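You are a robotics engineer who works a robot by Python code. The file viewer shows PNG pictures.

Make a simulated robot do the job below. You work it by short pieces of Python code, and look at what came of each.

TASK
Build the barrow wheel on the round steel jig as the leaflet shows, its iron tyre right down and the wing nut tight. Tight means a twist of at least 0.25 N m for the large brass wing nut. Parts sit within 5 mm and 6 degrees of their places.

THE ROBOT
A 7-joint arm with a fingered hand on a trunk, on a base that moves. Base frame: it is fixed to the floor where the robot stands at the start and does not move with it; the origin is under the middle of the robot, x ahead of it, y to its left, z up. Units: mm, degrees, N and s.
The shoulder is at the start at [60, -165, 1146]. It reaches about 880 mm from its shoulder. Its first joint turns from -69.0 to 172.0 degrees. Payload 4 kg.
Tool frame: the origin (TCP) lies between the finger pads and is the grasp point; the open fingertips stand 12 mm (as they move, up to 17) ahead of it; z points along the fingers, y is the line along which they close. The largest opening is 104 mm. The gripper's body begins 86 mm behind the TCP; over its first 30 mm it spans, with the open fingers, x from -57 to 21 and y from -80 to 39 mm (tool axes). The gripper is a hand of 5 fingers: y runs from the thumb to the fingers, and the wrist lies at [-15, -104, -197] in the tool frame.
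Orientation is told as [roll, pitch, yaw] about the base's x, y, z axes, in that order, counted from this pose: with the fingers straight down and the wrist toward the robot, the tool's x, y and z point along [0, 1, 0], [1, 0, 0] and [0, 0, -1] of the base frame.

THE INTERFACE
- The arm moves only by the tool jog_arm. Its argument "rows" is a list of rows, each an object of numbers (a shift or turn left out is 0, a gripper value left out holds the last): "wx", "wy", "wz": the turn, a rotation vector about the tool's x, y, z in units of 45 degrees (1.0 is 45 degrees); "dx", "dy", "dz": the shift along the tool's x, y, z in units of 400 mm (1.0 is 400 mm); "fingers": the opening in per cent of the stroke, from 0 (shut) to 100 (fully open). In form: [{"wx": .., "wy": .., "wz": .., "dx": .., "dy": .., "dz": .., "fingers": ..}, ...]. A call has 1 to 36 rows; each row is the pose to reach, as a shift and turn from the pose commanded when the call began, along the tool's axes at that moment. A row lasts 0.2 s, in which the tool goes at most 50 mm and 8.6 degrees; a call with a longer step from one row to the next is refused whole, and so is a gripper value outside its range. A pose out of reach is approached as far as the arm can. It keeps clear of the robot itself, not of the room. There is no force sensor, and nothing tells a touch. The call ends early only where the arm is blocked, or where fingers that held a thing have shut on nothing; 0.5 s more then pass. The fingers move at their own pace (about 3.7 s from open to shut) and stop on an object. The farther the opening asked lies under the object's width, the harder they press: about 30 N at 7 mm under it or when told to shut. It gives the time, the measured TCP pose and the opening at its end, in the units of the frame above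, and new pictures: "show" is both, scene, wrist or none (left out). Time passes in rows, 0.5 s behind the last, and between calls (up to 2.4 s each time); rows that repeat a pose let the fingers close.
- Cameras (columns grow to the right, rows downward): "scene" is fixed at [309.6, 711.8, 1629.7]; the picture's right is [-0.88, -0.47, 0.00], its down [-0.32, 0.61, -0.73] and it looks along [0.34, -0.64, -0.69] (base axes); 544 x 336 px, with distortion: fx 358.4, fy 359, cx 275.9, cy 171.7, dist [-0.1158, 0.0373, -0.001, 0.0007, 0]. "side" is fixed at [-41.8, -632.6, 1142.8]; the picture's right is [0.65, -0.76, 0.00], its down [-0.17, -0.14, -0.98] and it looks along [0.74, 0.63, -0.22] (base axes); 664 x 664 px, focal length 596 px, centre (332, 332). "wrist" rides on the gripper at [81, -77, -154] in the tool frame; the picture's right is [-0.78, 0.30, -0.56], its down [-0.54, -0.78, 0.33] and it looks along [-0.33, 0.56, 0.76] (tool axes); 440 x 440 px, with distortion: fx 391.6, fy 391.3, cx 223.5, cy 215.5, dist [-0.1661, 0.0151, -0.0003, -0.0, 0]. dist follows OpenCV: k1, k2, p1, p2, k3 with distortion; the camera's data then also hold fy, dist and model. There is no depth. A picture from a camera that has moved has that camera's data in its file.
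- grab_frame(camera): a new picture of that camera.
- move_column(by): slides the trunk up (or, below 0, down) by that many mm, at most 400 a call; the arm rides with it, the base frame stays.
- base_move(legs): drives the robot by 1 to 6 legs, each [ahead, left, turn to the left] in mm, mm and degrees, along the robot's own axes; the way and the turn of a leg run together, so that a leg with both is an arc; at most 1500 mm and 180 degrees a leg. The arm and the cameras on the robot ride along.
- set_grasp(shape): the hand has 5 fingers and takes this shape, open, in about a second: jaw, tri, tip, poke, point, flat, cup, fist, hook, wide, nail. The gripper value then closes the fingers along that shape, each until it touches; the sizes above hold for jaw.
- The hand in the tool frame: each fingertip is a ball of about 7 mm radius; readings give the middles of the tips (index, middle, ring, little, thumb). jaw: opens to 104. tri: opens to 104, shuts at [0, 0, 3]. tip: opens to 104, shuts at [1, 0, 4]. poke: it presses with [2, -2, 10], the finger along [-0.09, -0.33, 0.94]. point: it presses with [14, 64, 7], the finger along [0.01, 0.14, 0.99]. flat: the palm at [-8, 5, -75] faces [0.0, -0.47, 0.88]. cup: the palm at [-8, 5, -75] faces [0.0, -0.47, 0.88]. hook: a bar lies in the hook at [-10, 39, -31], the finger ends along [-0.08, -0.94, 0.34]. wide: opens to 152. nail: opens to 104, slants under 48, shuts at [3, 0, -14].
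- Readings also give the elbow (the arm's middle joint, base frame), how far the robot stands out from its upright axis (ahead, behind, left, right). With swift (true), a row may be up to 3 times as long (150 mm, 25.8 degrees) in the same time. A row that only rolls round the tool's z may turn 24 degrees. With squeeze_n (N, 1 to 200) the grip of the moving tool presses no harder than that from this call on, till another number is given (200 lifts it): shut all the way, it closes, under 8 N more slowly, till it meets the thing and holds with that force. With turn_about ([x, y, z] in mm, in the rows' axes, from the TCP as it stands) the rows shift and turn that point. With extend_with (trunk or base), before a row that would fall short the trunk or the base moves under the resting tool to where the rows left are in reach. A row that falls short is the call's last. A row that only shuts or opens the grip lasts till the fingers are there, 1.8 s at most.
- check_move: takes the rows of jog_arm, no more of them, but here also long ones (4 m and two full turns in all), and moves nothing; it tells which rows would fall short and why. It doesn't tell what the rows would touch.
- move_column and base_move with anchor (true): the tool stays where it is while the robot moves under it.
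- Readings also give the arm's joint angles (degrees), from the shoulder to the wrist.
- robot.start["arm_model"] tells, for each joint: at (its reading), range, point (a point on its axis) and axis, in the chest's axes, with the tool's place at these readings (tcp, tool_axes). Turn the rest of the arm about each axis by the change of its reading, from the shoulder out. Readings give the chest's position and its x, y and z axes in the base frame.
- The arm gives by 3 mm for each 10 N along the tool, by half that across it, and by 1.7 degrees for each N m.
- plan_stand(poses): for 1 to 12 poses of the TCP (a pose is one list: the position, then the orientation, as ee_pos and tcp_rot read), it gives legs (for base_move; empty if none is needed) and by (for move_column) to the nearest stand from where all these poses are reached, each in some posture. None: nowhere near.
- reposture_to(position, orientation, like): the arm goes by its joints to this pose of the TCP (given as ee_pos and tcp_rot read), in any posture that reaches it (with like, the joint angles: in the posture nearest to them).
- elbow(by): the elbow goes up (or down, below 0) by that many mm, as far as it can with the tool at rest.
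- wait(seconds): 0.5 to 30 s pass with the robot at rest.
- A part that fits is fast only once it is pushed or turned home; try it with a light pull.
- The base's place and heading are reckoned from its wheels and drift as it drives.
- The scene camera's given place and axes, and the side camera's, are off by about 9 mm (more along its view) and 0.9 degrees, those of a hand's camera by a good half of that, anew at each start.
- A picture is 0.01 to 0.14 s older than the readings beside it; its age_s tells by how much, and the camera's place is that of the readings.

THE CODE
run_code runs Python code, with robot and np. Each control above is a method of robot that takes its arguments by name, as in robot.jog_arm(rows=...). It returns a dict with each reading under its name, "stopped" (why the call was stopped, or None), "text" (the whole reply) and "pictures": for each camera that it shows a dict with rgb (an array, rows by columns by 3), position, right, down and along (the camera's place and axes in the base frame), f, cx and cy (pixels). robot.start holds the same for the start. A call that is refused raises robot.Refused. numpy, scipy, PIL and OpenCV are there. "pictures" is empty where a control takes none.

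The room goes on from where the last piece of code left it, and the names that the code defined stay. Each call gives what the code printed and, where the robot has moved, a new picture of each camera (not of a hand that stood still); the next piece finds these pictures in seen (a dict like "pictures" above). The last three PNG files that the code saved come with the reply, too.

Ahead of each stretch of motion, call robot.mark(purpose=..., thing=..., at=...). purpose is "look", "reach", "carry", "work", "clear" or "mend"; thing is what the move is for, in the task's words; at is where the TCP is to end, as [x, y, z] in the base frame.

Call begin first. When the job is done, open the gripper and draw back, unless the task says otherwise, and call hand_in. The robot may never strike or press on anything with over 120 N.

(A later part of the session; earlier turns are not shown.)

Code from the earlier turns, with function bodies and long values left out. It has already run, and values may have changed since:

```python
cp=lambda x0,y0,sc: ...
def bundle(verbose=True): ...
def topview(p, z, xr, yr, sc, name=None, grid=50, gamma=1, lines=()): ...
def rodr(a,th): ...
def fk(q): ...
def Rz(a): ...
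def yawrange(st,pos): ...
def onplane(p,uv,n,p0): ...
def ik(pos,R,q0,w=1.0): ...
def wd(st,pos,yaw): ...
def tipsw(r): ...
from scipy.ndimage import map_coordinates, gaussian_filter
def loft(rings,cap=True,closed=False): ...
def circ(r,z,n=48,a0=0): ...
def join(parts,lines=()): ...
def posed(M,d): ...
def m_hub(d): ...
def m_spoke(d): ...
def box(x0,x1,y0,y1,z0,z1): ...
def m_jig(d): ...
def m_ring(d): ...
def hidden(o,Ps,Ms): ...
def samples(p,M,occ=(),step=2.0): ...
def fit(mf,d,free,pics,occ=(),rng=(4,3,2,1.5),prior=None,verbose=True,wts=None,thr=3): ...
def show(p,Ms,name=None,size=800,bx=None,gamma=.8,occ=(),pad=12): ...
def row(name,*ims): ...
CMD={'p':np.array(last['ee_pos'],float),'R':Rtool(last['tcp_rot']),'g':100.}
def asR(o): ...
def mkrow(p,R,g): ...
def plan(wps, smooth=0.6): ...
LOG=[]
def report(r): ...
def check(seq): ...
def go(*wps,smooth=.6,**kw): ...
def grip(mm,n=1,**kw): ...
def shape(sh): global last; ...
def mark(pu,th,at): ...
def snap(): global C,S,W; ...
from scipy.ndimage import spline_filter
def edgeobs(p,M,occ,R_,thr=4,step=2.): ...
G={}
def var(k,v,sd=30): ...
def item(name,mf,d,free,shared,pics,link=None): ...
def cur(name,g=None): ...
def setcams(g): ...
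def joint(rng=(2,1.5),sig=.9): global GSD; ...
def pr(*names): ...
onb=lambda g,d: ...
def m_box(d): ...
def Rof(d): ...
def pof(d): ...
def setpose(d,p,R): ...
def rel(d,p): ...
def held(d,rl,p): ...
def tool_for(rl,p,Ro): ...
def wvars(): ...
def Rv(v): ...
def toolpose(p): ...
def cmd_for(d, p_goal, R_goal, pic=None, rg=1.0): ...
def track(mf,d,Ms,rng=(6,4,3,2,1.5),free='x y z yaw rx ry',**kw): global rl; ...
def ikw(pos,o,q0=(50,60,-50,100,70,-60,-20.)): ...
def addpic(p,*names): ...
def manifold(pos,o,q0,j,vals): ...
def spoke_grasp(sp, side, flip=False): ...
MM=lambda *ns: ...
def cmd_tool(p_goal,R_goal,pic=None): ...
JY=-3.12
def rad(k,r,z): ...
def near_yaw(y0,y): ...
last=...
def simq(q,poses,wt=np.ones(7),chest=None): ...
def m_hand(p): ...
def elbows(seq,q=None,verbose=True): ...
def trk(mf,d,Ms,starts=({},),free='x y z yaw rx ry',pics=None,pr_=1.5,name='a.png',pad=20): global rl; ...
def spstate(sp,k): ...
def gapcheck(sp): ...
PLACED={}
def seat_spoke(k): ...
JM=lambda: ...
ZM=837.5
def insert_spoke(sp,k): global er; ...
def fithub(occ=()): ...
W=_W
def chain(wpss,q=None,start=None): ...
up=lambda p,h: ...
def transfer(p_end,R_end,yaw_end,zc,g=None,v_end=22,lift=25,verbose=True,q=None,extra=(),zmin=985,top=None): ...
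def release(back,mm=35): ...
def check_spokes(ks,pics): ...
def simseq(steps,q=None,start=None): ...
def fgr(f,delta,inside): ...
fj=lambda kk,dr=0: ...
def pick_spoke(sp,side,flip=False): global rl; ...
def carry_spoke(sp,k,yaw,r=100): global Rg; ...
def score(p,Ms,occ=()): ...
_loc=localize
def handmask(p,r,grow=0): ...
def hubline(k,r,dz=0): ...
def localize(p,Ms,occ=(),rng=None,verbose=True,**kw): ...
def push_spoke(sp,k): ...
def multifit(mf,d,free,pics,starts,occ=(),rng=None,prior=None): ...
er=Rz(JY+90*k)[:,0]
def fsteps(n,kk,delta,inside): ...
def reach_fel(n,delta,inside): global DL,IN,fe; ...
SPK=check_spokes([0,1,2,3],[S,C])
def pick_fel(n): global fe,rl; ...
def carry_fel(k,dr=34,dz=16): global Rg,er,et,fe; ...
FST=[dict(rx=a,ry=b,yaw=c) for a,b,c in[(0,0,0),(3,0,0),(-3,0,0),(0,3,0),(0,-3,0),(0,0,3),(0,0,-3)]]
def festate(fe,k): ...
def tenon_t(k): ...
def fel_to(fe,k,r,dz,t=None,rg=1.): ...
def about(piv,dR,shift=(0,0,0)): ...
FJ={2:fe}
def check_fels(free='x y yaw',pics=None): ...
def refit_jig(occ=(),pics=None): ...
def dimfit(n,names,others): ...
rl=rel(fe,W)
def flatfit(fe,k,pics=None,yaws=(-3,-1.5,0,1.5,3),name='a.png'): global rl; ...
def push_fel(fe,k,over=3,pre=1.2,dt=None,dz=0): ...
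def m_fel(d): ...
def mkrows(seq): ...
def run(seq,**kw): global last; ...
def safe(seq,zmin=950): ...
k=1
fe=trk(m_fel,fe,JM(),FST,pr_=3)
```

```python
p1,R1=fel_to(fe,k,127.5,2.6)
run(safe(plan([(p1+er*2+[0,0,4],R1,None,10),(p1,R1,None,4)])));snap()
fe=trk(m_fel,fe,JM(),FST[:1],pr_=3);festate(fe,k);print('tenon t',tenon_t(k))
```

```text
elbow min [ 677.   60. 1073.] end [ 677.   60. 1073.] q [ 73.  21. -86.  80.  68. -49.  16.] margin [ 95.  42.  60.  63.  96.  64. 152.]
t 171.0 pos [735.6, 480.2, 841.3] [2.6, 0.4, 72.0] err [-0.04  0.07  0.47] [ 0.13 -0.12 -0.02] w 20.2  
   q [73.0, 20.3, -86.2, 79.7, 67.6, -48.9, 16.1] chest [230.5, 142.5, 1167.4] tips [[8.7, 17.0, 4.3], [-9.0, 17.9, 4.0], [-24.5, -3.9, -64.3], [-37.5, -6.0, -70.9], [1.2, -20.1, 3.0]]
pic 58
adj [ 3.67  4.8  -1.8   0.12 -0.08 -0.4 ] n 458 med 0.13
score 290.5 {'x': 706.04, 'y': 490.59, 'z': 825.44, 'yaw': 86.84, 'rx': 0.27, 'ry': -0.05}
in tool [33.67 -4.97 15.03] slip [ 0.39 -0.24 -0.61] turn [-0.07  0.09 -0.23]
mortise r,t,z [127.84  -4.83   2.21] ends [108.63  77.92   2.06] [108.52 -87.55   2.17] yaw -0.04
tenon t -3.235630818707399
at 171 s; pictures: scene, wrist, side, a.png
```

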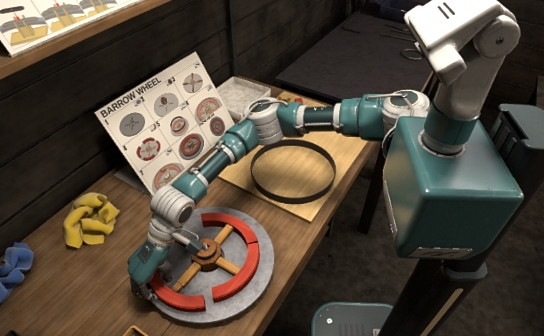

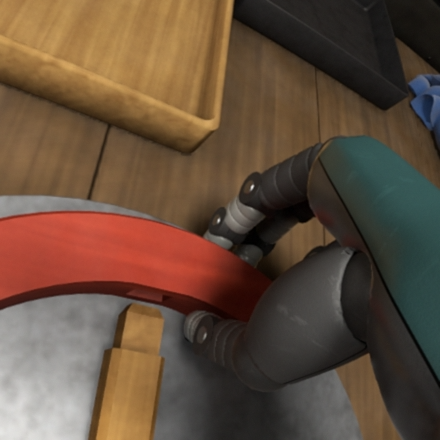

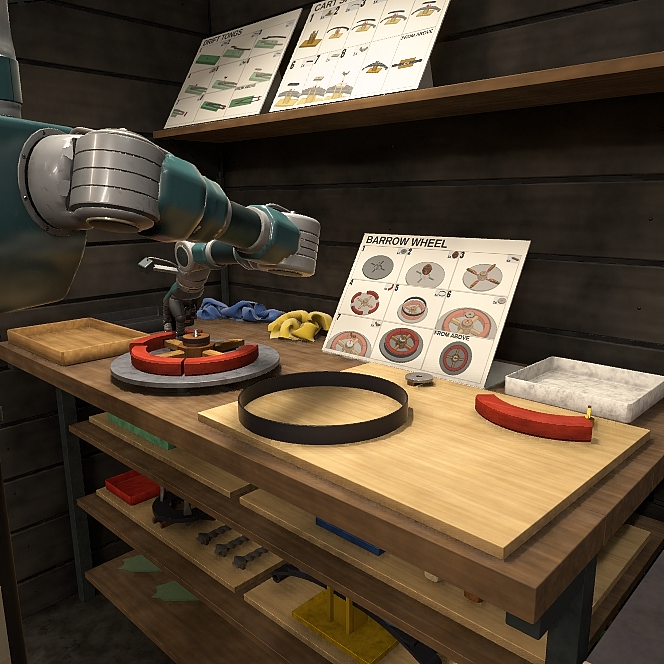

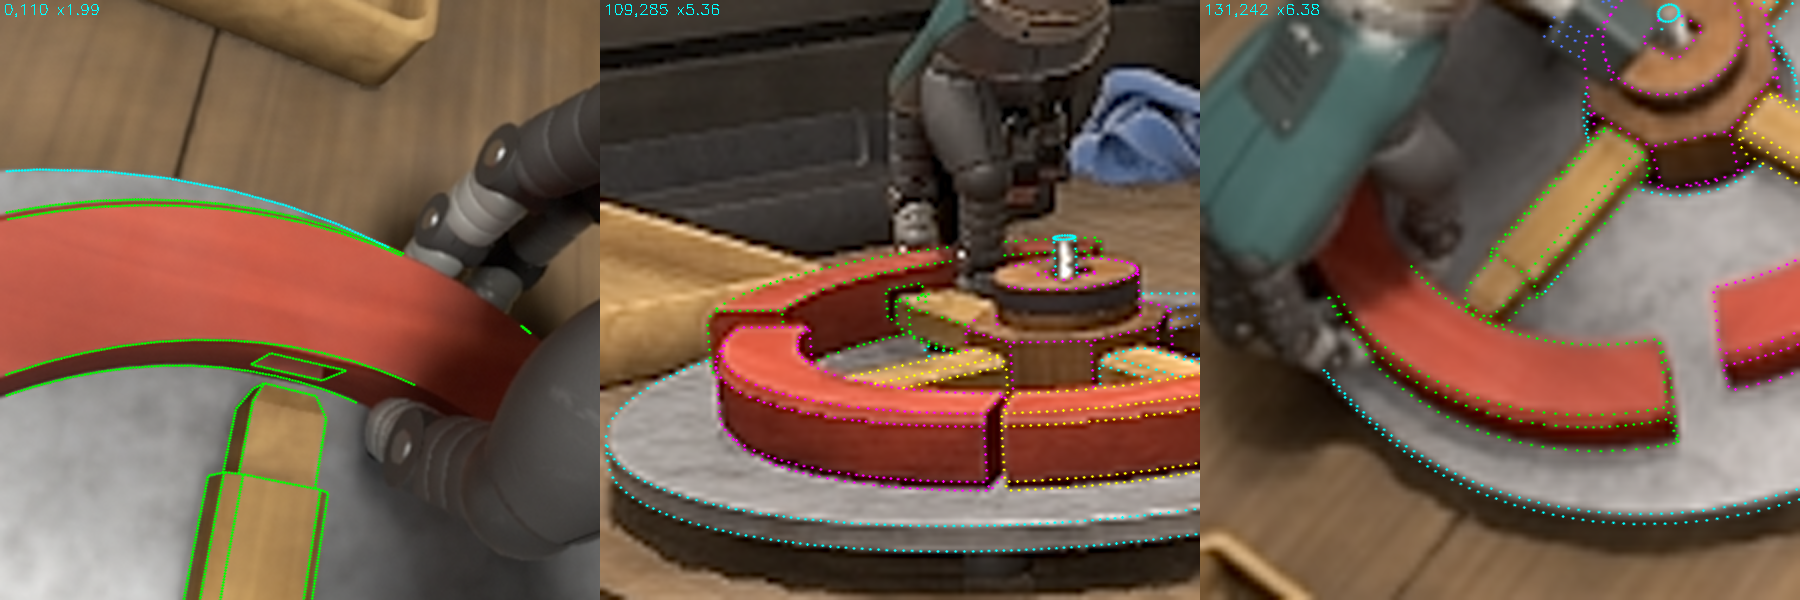

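```python
def enter_fel(fe,k):
    p1,R1=fel_to(fe,k,124.5,.9,rg=.5);r_=rl
    run(safe(plan([(p1,R1,None,2.5),(p1-er*9.5,R1,None,3)])));snap()
    fe=trk(m_fel,fe,JM(),[{},dict(yaw=2),dict(yaw=-2)],pr_=3,name='b.png');m=festate(fe,k)
    return fe,m[0]<117.2 and np.linalg.norm(rl[0]-r_[0])<2
fe,ok=enter_fel(fe,k);assert ok
fe=push_fel(fe,k,over=1.8,pre=.6);refit_jig([m_fel(fe)]);fe=flatfit(fe,k,yaws=(0,))
```

```text
elbow min [ 677.   56. 1072.] end [ 678.   48. 1072.] q [ 73.  23. -86.  83.  67. -49.  17.] margin [ 97.  44.  61.  61.  97.  66. 155.]
t 172.7 pos [733.0, 467.0, 840.3] [2.6, 0.4, 72.0] err [-0.35 -0.44  0.84] [ 0.26 -0.14 -0.03] w 20.2  
   q [72.6, 22.6, -86.2, 82.8, 66.6, -49.0, 17.2] chest [230.4, 142.4, 1167.4] tips [[8.7, 17.0, 4.3], [-9.0, 17.9, 4.0], [-24.5, -3.9, -64.3], [-37.5, -6.0, -70.9], [1.2, -20.1, 3.0]]
pic 59
adj [ 2.01  4.25 -2.89  0.05 -0.19 -0.9 ] n 509 med 0.13
score 279.4 {'x': 703.19, 'y': 477.35, 'z': 824.4, 'yaw': 86.39, 'rx': 0.31, 'ry': -0.44}
in tool [33.99 -4.96 14.83] slip [ 0.32  0.01 -0.2 ] turn [-0.15 -0.2  -0.03]
mortise r,t,z [114.47  -2.6    1.15] ends [95.91 80.29  0.43] [ 94.49 -85.16   1.65] yaw -0.49
mortise r,t,z [114.47  -2.6    1.15] ends [95.91 80.29  0.43] [ 94.49 -85.16   1.65] yaw -0.49
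elbow min [ 678.   47. 1072.] end [ 679.   33. 1072.] q [ 72.  25. -86.  86.  67. -49.  16.] margin [ 98.  46.  61.  58.  97.  66. 155.]
t 174.4 pos [729.5, 452.9, 840.0] [2.8, 0.6, 72.8] err [-0.31 -0.45  0.54] [ 0.13  0.11 -0.33] w 20.2  
   q [72.3, 24.9, -86.1, 85.6, 66.7, -49.2, 16.8] chest [230.6, 142.8, 1167.4] tips [[9.1, 18.0, 4.4], [-9.0, 17.9, 4.0], [-24.5, -3.9, -64.3], [-37.5, -6.0, -70.9], [2.0, -20.1, 3.5]]
pic 60
adj [ 1.67  3.85 -1.97  0.   -0.13  0.13] n 326 med 0.24
score 212.1 {'x': 700.01, 'y': 465.38, 'yaw': 85.22}
mortise r,t,z [102.35   0.19   0.4 ] ends [85.49 83.45  0.4 ] [ 80.69 -81.94   0.4 ] yaw -1.66
{'x': 693.52, 'y': 349.76, 'yaw': -2.96} n 155 med 0.25
0 centre r,t,z [68.72 -1.61  0.  ] inner tip [16.42 -1.35  0.  ] outer tip [121.02  -1.87   0.  ]
1 centre r,t,z [68.82 -1.48  0.  ] inner tip [16.55  0.39  0.  ] outer tip [121.08  -3.34   0.  ]
2 centre r,t,z [68.65 -0.11  0.  ] inner tip [16.36  0.28  0.  ] outer tip [120.95  -0.51   0.  ]
3 centre r,t,z [68.74 -0.25  0.  ] inner tip [16.44 -0.52  0.  ] outer tip [121.04   0.02   0.  ]
2 mortise r,t,z [103.87  -0.08   0.4 ] ends [86.64 83.1   0.4 ] [ 82.58 -82.32   0.4 ] yaw -1.4
3 mortise r,t,z [102.5   -0.99   0.4 ] ends [80.8  81.13  0.4 ] [ 85.69 -84.26   0.4 ] yaw 1.69
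adj [ 1.59  3.78 -1.97  0.01 -0.14  0.13] n 339 med 0.24
score 212.5 {'x': 698.56, 'y': 465.47, 'yaw': 85.93}
mortise r,t,z [102.36   1.48   0.4 ] ends [84.46 84.52  0.4 ] [ 81.72 -80.92   0.4 ] yaw -0.95
at 174 s; pictures: scene, wrist, side, b.png, a.png
```

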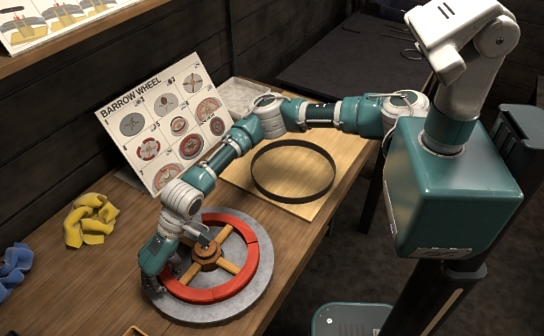

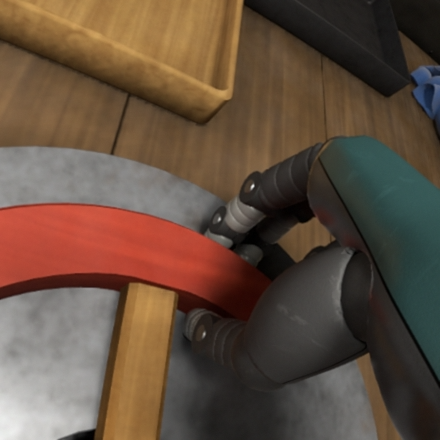

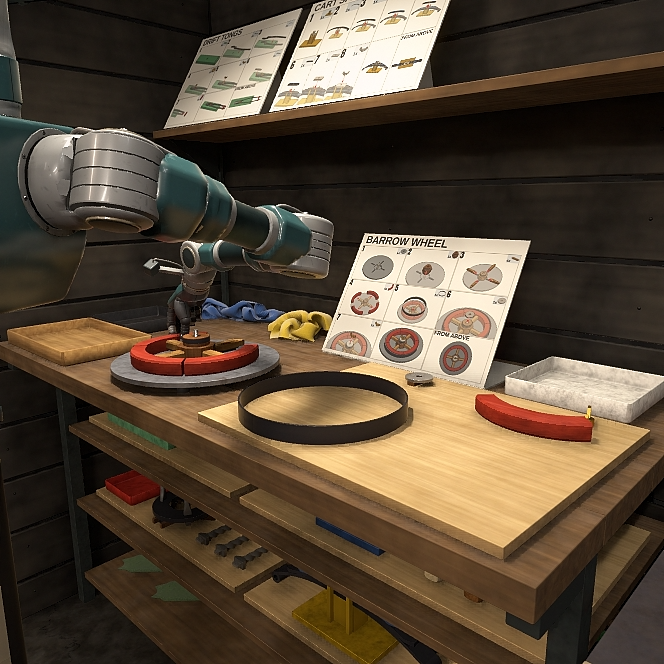

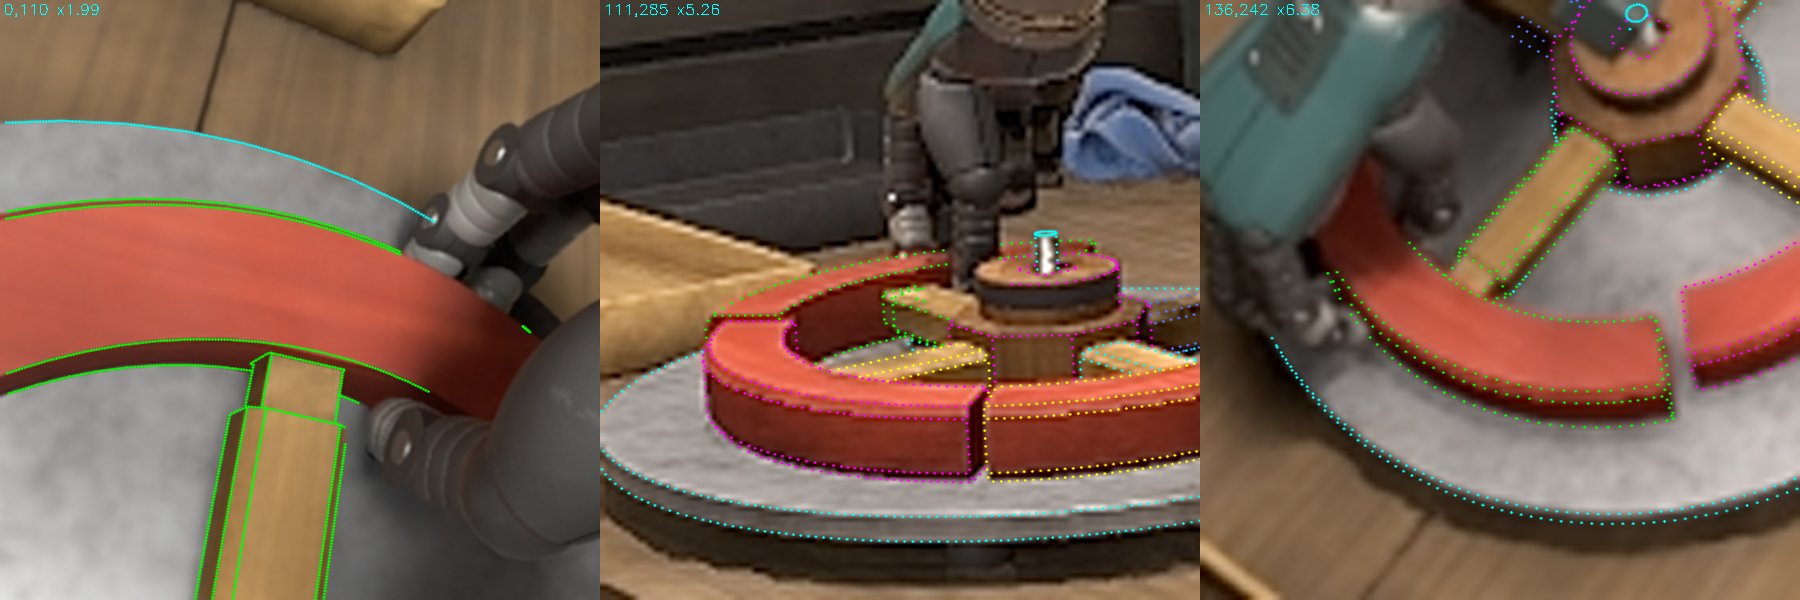

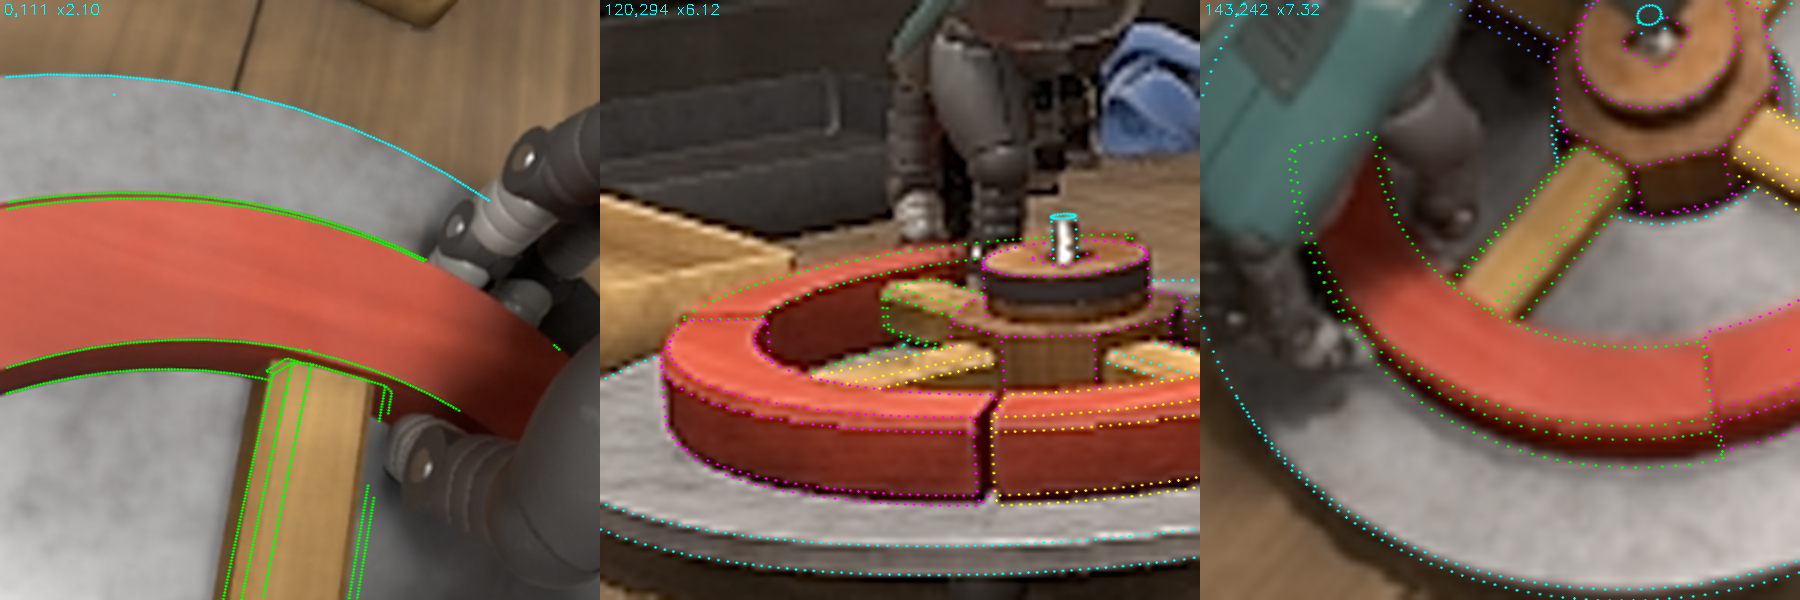

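```python
FJ[1]=fe;PLACED['f1']=m_fel(fe)
for kk in(0,1): SPK[kk]=setpose(SPK[kk],rad(kk,68.8,ZM),Rz(JY+90*kk));PLACED['s%d'%kk]=m_spoke(SPK[kk])
mark('clear','felloe',up(CMD['p'],60));grip(43)
reach_fel('C',-21,False);print(last['elbow'])
def refit_far():
    h_=[G['hubJ.'+q] for q in('x','y','yaw')];refit_jig(pics=[C,S]);G['hubJ.yaw']=h_[2]
refit_far()
```

```text
t 175.9 pos [730.3, 452.7, 839.6] [2.7, 0.6, 72.8] err [ 0.49 -0.65  0.14] [ 0.1   0.02 -0.33] w 43.8  
   q [72.2, 24.9, -86.1, 85.5, 67.0, -49.3, 16.6] chest [230.3, 142.2, 1167.4] tips [[9.3, 29.0, 3.9], [-9.2, 29.4, 4.4], [-24.4, -6.6, -57.4], [-36.9, -7.7, -63.6], [-0.1, -29.6, 3.1]]
{'x': 765.18, 'y': -324.03, 'yaw': 175.2} n 522 med 0.15
path: rows 24 bow 70 f [0.33 0.67] elbow z 1074 q [  69.  109. -101.  102.   47.  -37.   74.] margin [92. 33. 46. 28. 93. 57. 98.]
elbow min [ 679.   32. 1074.] end [ 394. -314. 1207.] q [ 69. 112. -94. 105.  54. -43.  66.] margin [ 92.  33.  53.  28.  93.  57. 106.]
t 181.5 pos [777.1, -280.1, 873.2] [0.1, 0.1, -25.8] err [-0.56 -0.64 -1.26] [0.13 0.05 0.12] w 43.8  
   q [69.0, 112.4, -93.3, 106.4, 54.1, -44.2, 66.6] chest [228.3, 139.5, 1165.4] tips [[8.8, 28.1, 3.5], [-9.2, 29.4, 4.4], [-24.9, -6.6, -54.8], [-35.5, -9.2, -62.6], [-0.3, -29.5, 3.2]]
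pic 61
adj [-0.5  -2.19 -1.87 -0.06  0.31 -0.28] n 330 med 0.12
{'x': 766.46, 'y': -323.84, 'yaw': 175.27} n 347 med 0.11
[ -0.4   0.5 -43. ]
[391.7, -314.7, 1204.0]
{'x': 694.07, 'y': 349.79, 'yaw': -3.05} n 290 med 0.3
0 centre r,t,z [68.72 -0.14  0.  ] inner tip [16.42 -0.15  0.  ] outer tip [121.02  -0.14   0.  ]
1 centre r,t,z [68.73  0.85  0.  ] inner tip [16.43  0.67  0.  ] outer tip [121.03   1.04   0.  ]
2 centre r,t,z [68.96 -0.22  0.  ] inner tip [16.66  0.05  0.  ] outer tip [121.26  -0.5    0.  ]
3 centre r,t,z [68.87 -0.1   0.  ] inner tip [16.57 -0.33  0.  ] outer tip [121.17   0.14   0.  ]
2 mortise r,t,z [103.62  -0.39   0.4 ] ends [86.28 82.76  0.4 ] [ 82.44 -82.66   0.4 ] yaw -1.33
3 mortise r,t,z [102.13  -0.82   0.4 ] ends [80.49 81.33  0.4 ] [ 85.25 -84.07   0.4 ] yaw 1.65
1 mortise r,t,z [102.19   1.1    0.4 ] ends [87.01 84.68  0.4 ] [ 78.88 -80.58   0.4 ] yaw -2.82
at 182 s; pictures: scene, wrist, side, a.png
```

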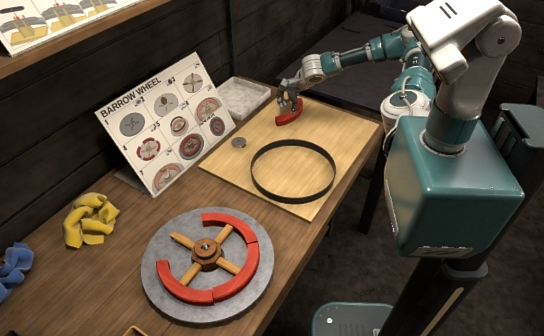

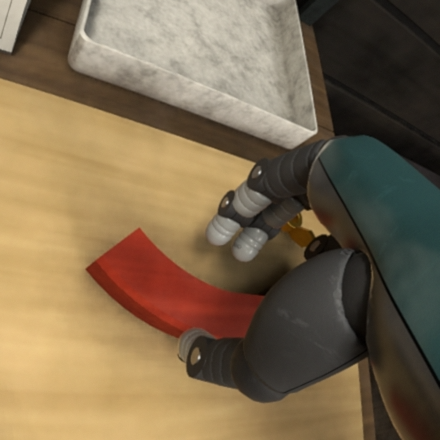

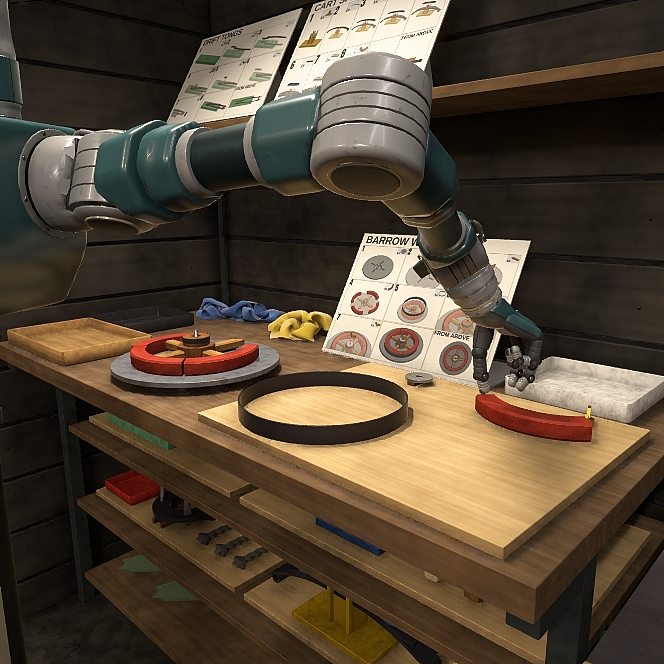

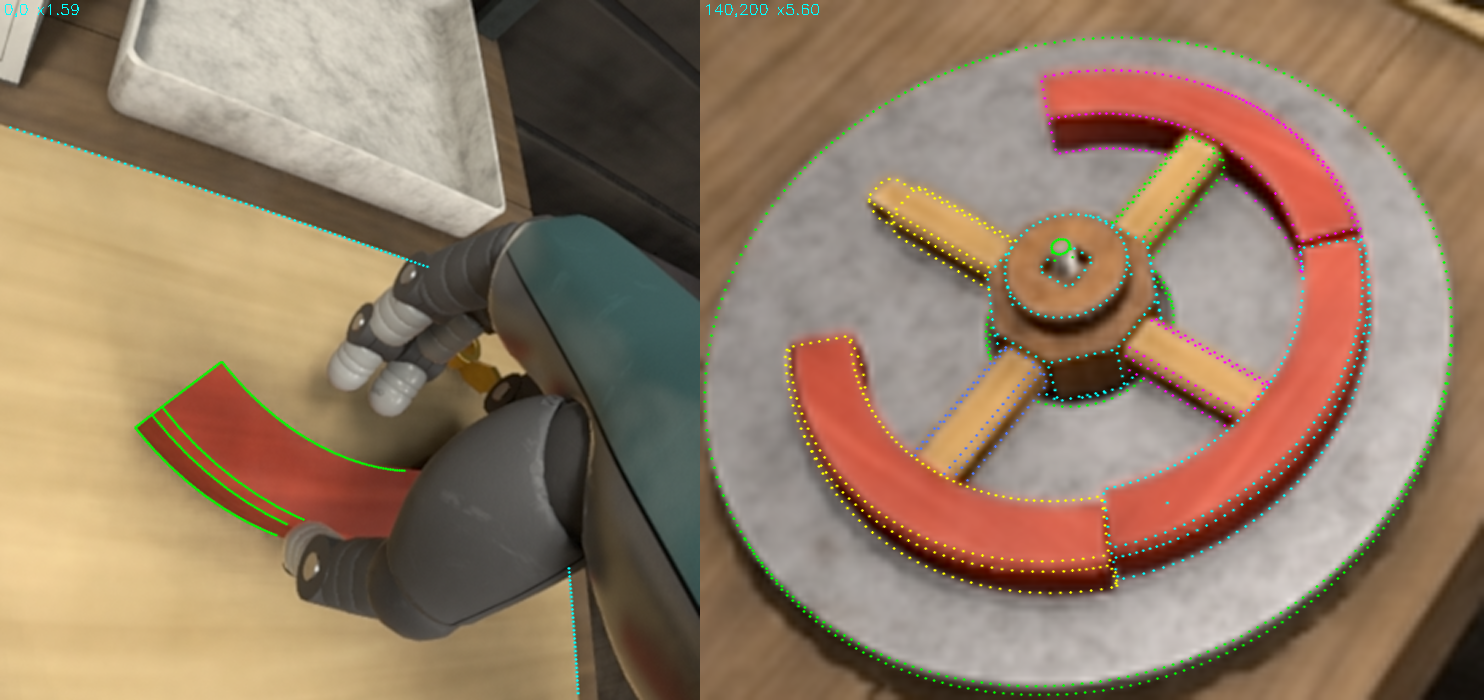

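```python
pick_fel('C');assert 18<last['gripper_width']<30;assert abs(rl[0][2]-17)<4
k=0;carry_fel(k,dr=33,dz=22);print(last['elbow'])
fe=trk(m_fel,fe,JM(),FST,pr_=3);festate(fe,k);
```

```text
elbow min [ 408. -316. 1195.] end [ 408. -316. 1195.] q [  69.  109. -101.  104.   46.  -38.   74.] margin [101.  35.  46.  39. 110.  72.  98.]
t 183.1 pos [775.0, -277.1, 831.6] [0.2, -0.5, -25.4] err [-1.08  1.22 -0.36] [ 0.01 -0.04  0.24] w 43.8  
   q [68.5, 109.5, -100.1, 104.8, 45.7, -38.8, 75.1] chest [228.4, 139.5, 1165.4] tips [[8.8, 28.1, 3.5], [-9.2, 29.4, 4.4], [-24.9, -6.6, -54.8], [-35.5, -9.2, -62.6], [-0.3, -29.5, 3.2]]
t 184.4 pos [775.3, -278.0, 832.2] [0.2, -0.5, -25.4] err [-0.78  0.32  0.24] [ 0.01 -0.04  0.24] w 23.4  
   q [68.5, 109.4, -100.1, 104.7, 45.7, -38.8, 75.1] chest [228.5, 139.4, 1165.4] tips [[9.3, 18.9, 4.1], [-8.7, 19.0, 4.0], [-25.0, -6.9, -59.8], [-36.5, -7.7, -66.7], [-0.4, -20.7, 2.7]]
pic 62
{'x': 764.45, 'y': -323.67, 'yaw': 175.6} n 432 med 0.13
adj [-3.22 -2.65 -2.54  0.04  0.02 -0.11] n 273 med 0.08
[-42.33   9.92  16.64]
path: rows 32 bow 0 f [0.33 0.67] elbow z 1100 q [  78.   18.  -81.   34.  113. -100. -114.] margin [88. 32. 48. 32. 47. 13. 58.]
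elbow min [ 680.   76. 1100.] end [ 680.   76. 1100.] q [  78.   18.  -81.   34.  113. -100. -114.] margin [88. 32. 48. 32. 47. 13. 58.]
t 192.0 pos [831.0, 295.6, 862.9] [0.1, -0.6, 155.7] err [ 1.13 -2.17 -1.23] [0.12 0.09 0.06] w 22.7  
   q [77.7, 19.5, -80.6, 37.2, 113.1, -99.0, -112.6] chest [231.1, 143.4, 1165.8] tips [[9.3, 18.9, 4.1], [-9.9, 17.9, 3.8], [-25.1, -4.9, -65.0], [-36.7, -5.2, -69.4], [-0.4, -20.7, 2.7]]
pic 63
[682.6, 67.5, 1097.9]
adj [ 0.22  1.02 -1.38 -0.01 -0.54 -0.58] n 1165 med 0.33
score 259.8 {'x': 840.99, 'y': 340.6, 'z': 844.16, 'yaw': -4.68, 'rx': -0.72, 'ry': -0.35}
in tool [-42.22   8.38  16.6 ] slip [ 0.11 -1.53 -0.04] turn [0.22 0.92 0.98]
mortise r,t,z [134.75  -1.22  20.89] ends [117.75  82.    19.76] [113.23 -83.39  21.76] yaw -1.56
at 192 s; pictures: scene, wrist, side, a.png
```

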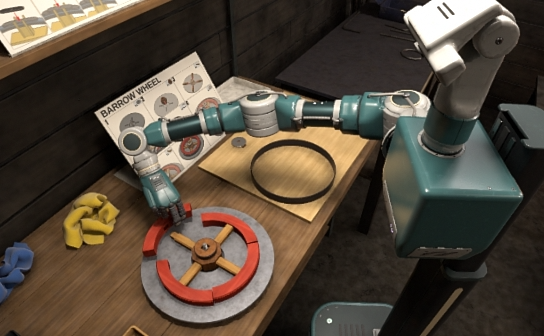

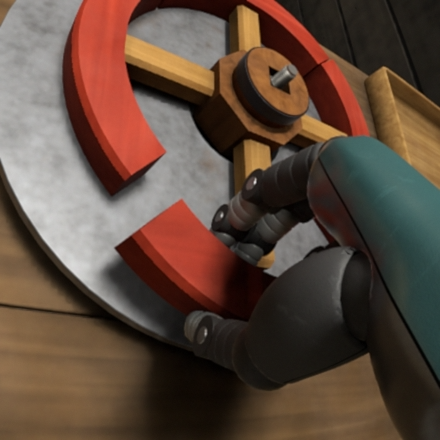

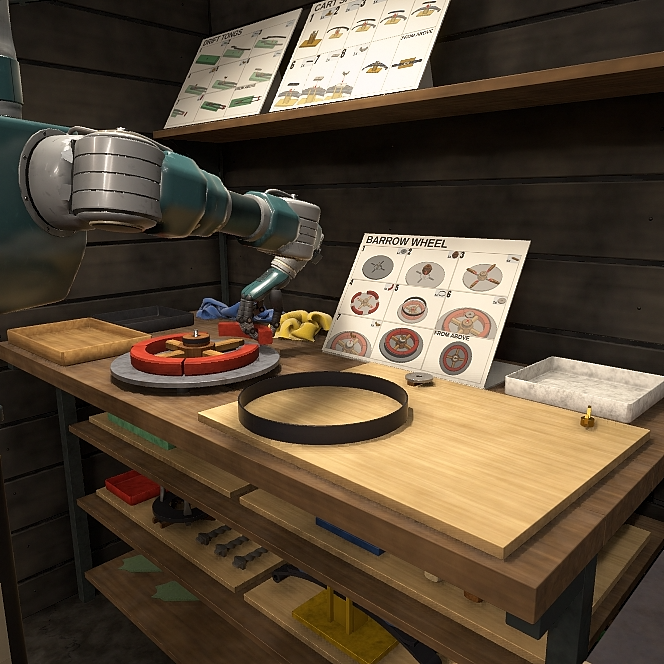

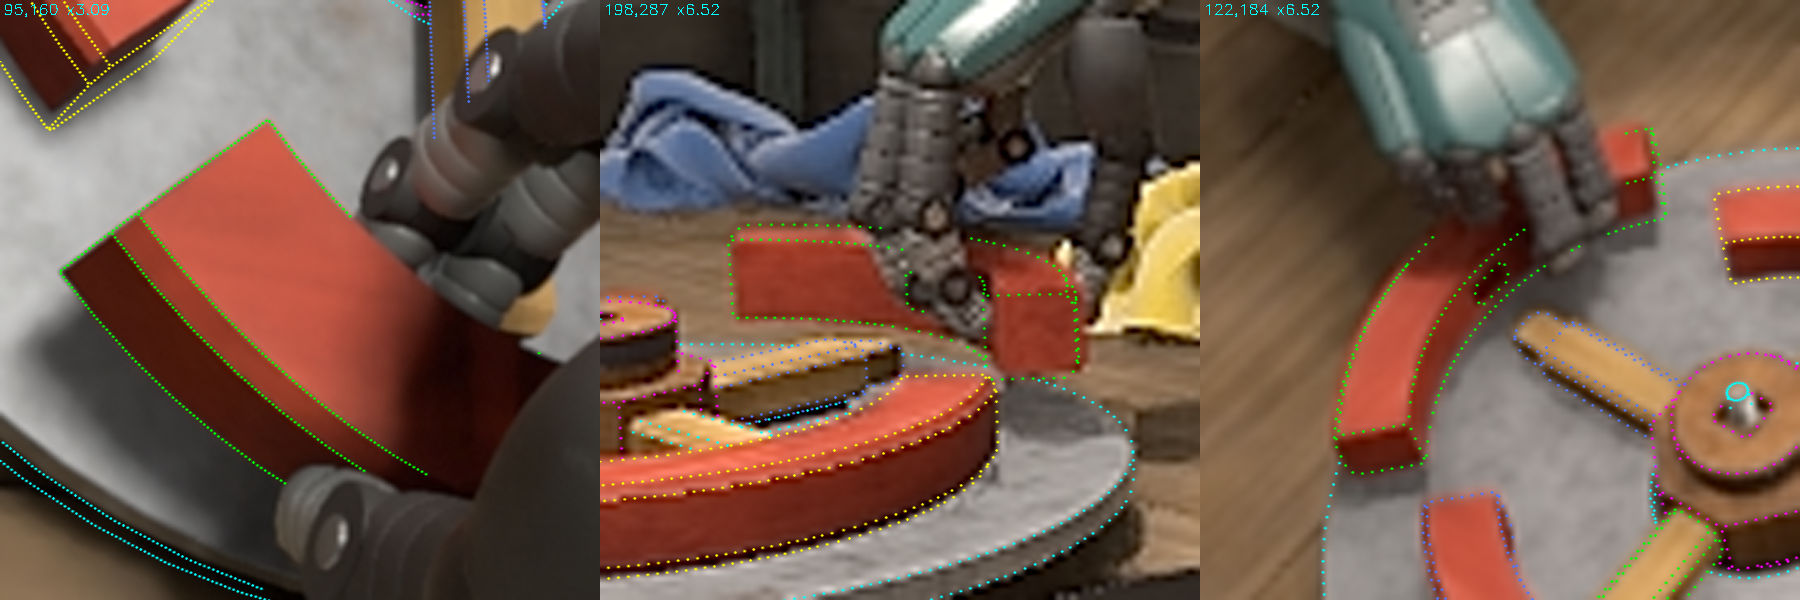

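```python
def localize(p,Ms,occ=(),rng=None,verbose=True,**kw):
    if p.get('gam')!=2:
        im=p['rgb'].astype(float);im=im*np.clip(120/np.median(im[200:400,60:220]),1,2.5)
        p['g']=[spline_filter(gaussian_filter(im[...,c],.5)) for c in range(3)];p['gam']=2
    if rng is not None: return _loc(p,Ms,occ,rng,verbose=verbose,**kw)
    best=None;a0=np.array(p.get('adj',np.zeros(6)));a0[3:]=0
    for st in [a0]+[np.array([x,y,-2,0,0,0.]) for x,y in((0,0),(2.5,2.5),(-2.5,3.5),(5,0),(-2.5,-2),(1,5),(5,4),(7,2))]:
        p['adj']=st.copy();_loc(p,Ms,occ,(4,2.5,1.5),verbose=False,**kw);sc=score(p,Ms,occ)
        if best is None or sc>best[0]: best=(sc,p['adj'].copy())
    p['adj']=best[1];_loc(p,Ms,occ,(2,1.5),verbose=verbose,**kw)
fe=trk(m_fel,fe,JM(),FST[:1],pr_=3);refit_jig([m_fel(fe)]);fe=held(fe,rl,W);festate(fe,k)
show(W,JM()+[m_fel(fe)],'b.png',size=1000,bx=(0,0,440,380),gamma=.6);
```

```text
adj [ 5.7   1.63 -2.14 -0.09 -0.07 -0.31] n 1736 med 0.25
score 316.3 {'x': 843.44, 'y': 340.81, 'z': 842.91, 'yaw': -3.77, 'rx': -1.26, 'ry': 0.74}
in tool [-41.79   9.21  17.12] slip [0.43 0.82 0.52] turn [-0.39  0.68 -0.64]
{'x': 693.65, 'y': 350.19, 'yaw': -2.97} n 597 med 0.24
0 centre r,t,z [69.07 -0.19  0.  ] inner tip [16.77 -0.15  0.  ] outer tip [121.37  -0.24   0.  ]
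1 centre r,t,z [68.73  0.85  0.  ] inner tip [16.44 -0.07  0.  ] outer tip [121.03   1.77   0.  ]
2 centre r,t,z [68.84 -0.28  0.  ] inner tip [16.54  0.43  0.  ] outer tip [121.13  -1.     0.  ]
3 centre r,t,z [68.88 -0.1   0.  ] inner tip [16.59  0.13  0.  ] outer tip [121.18  -0.33   0.  ]
2 mortise r,t,z [103.56  -0.51   0.4 ] ends [86.67 82.74  0.4 ] [ 81.92 -82.66   0.4 ] yaw -1.65
3 mortise r,t,z [102.2   -0.42   0.4 ] ends [80.34 81.67  0.4 ] [ 85.54 -83.71   0.4 ] yaw 1.8
1 mortise r,t,z [102.04   1.58   0.4 ] ends [86.23 85.04  0.4 ] [ 79.34 -80.28   0.4 ] yaw -2.39
adj [ 5.88  1.68 -1.97 -0.1  -0.08 -0.28] n 1766 med 0.18
mortise r,t,z [137.27  -1.1   20.02] ends [118.87  81.81  18.35] [117.14 -83.6   22.14] yaw -0.61
at 192 s; pictures: a.png, b.png
```

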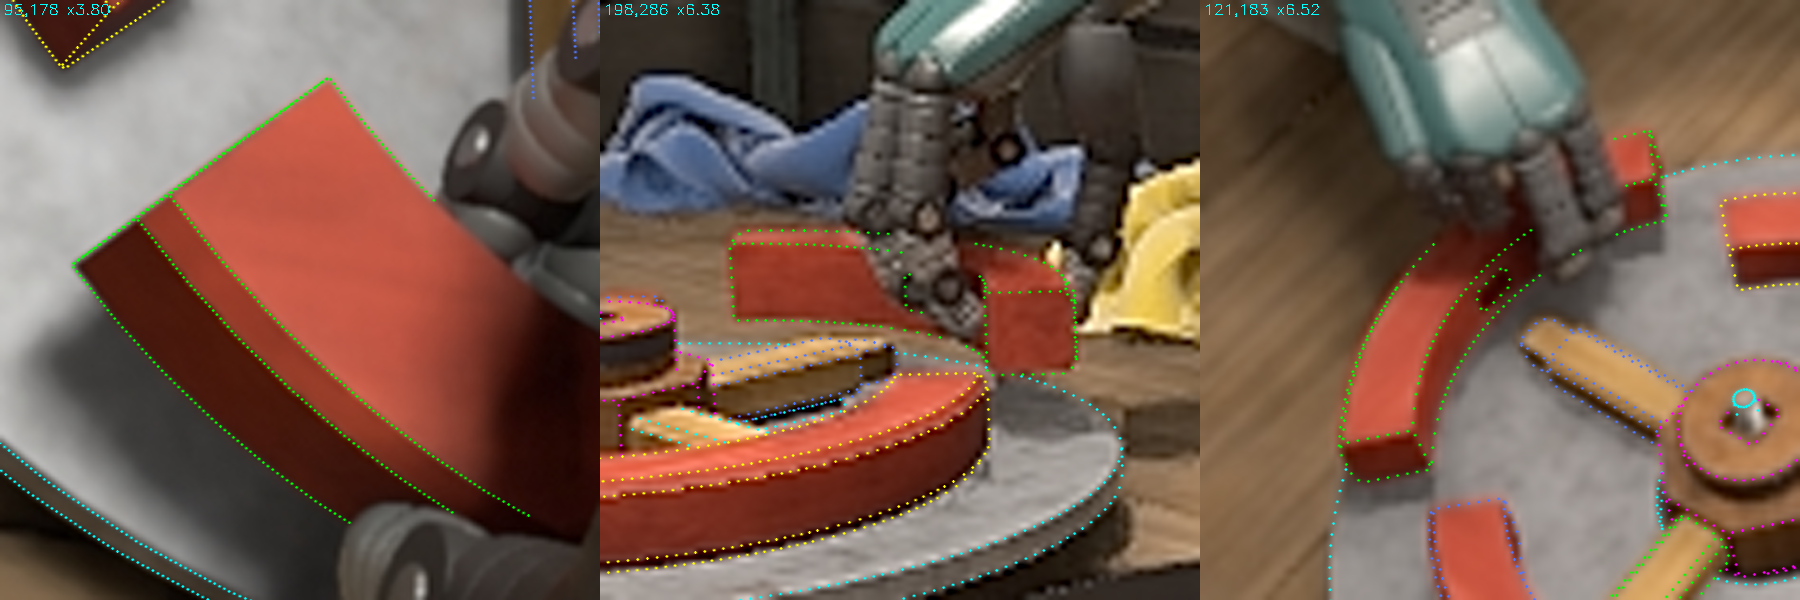

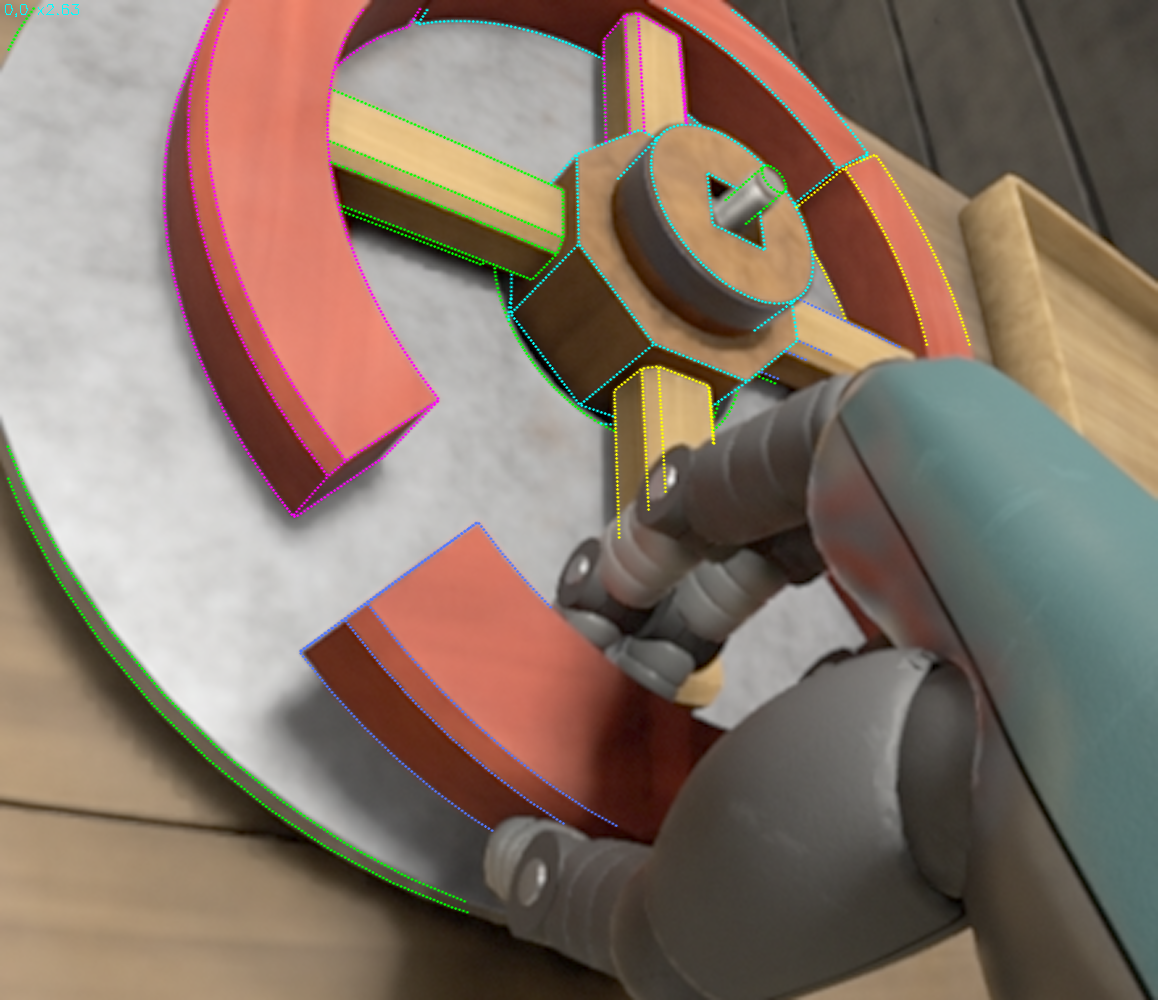

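```python
import inspect
p1,R1=fel_to(fe,k,127.5,2.6)
mark('carry','felloe',p1)
run(safe(plan([(p1+er*2+[0,0,4],R1,None,10),(p1,R1,None,4)])));snap()
fe=trk(m_fel,fe,JM(),FST[:1],pr_=3);festate(fe,k);print(tenon_t(k))
```

```text
elbow min [ 683.   57. 1088.] end [ 683.   57. 1088.] q [  76.   22.  -80.   42.  113.  -96. -112.] margin [92. 43. 66. 36. 51. 16. 59.]
t 193.3 pos [821.6, 298.3, 845.7] [-1.2, -0.4, 156.3] err [ 1.2  -0.54 -0.11] [-0.04  0.11  0.04] w 22.1  
   q [76.4, 21.4, -82.8, 41.5, 114.8, -95.2, -112.5] chest [231.1, 143.4, 1166.1] tips [[9.3, 18.9, 4.1], [-9.5, 18.7, 4.1], [-25.1, -4.9, -65.0], [-36.7, -5.2, -69.4], [0.5, -20.1, 2.1]]
pic 64
adj [ 4.51  2.47 -1.78 -0.08 -0.02 -0.2 ] n 1692 med 0.2
score 257.9 {'x': 833.84, 'y': 343.0, 'z': 825.84, 'yaw': -2.15, 'rx': -1.05, 'ry': -0.87}
in tool [-41.51  10.04  17.68] slip [0.28 0.83 0.56] turn [ 1.19  0.4  -1.1 ]
mortise r,t,z [127.48   0.2    2.46] ends [106.84  82.58   0.68] [109.6  -82.83   3.62] yaw 0.97
-0.2348211502479281
at 193 s; pictures: scene, wrist, side, a.png
```

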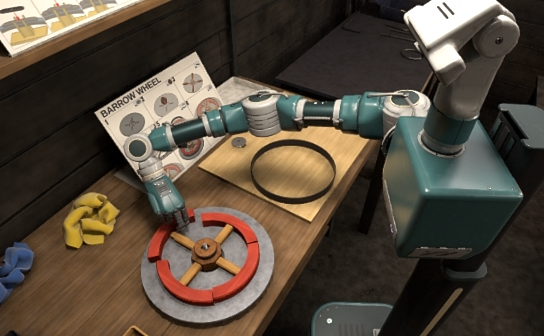

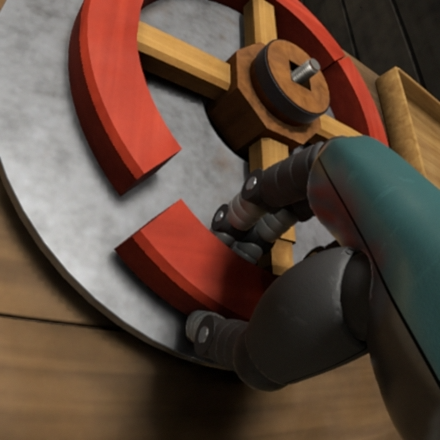

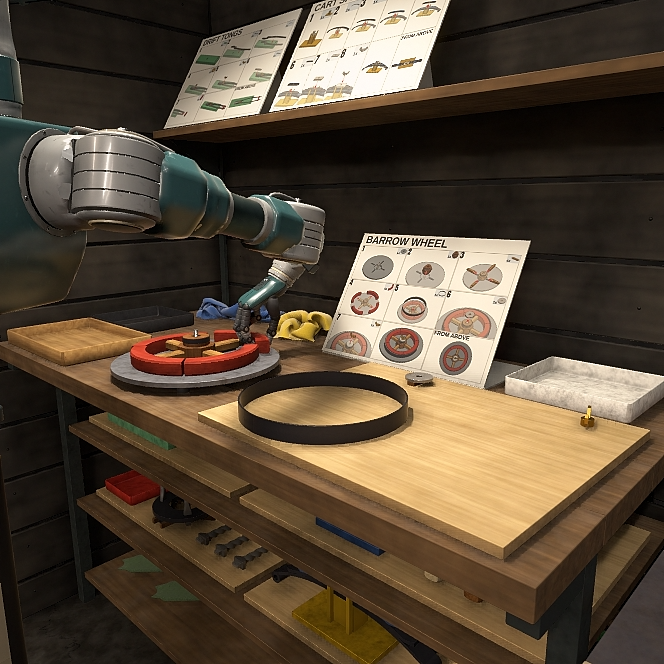

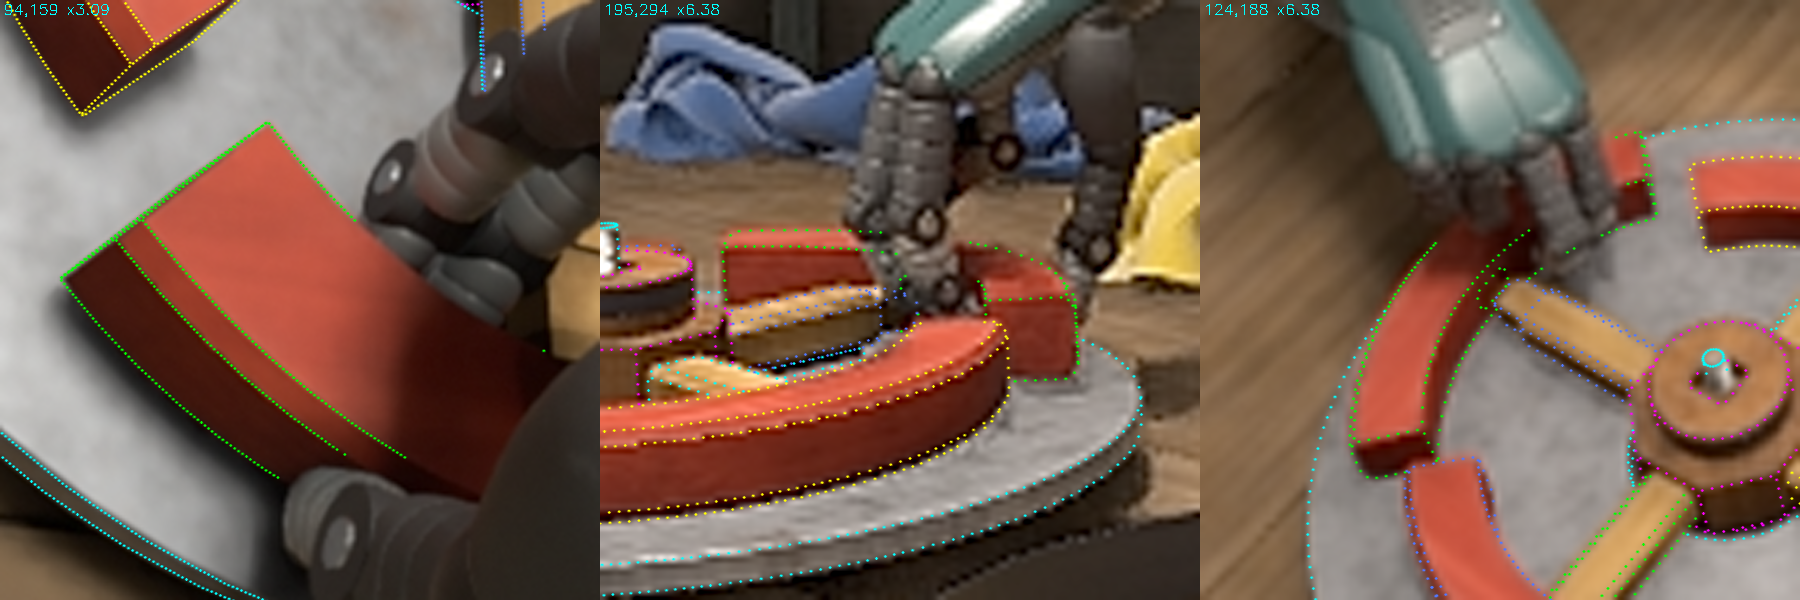

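```python
fe,ok=enter_fel(fe,k);print(ok)
```

```text
elbow min [ 684.   41. 1088.] end [ 684.   41. 1088.] q [  75.   24.  -82.   48.  115.  -93. -110.] margin [94. 45. 64. 40. 49. 20. 59.]
t 194.7 pos [808.7, 298.7, 844.0] [-1.3, -0.8, 155.7] err [ 1.03 -0.08  0.29] [-0.32  0.01 -0.07] w 22.1  
   q [75.4, 23.9, -82.2, 47.3, 115.0, -93.3, -109.3] chest [231.0, 143.3, 1166.1] tips [[9.3, 18.9, 4.1], [-9.5, 18.7, 4.1], [-25.1, -4.9, -65.0], [-36.7, -5.2, -69.4], [0.5, -20.1, 2.1]]
pic 65
adj [ 5.53  2.06 -1.44 -0.1  -0.03 -0.3 ] n 1707 med 0.23
score 263.6 {'x': 821.44, 'y': 343.24, 'z': 824.55, 'yaw': -2.72, 'rx': -0.31, 'ry': -0.53}
in tool [-41.64  10.22  17.56] slip [-0.13  0.18 -0.12] turn [-0.21 -0.36  0.01]
mortise r,t,z [115.09  -0.09   1.25] ends [95.24 82.5   0.67] [ 96.39 -82.96   1.48] yaw 0.4
True
at 195 s; pictures: scene, wrist, side, b.png
```

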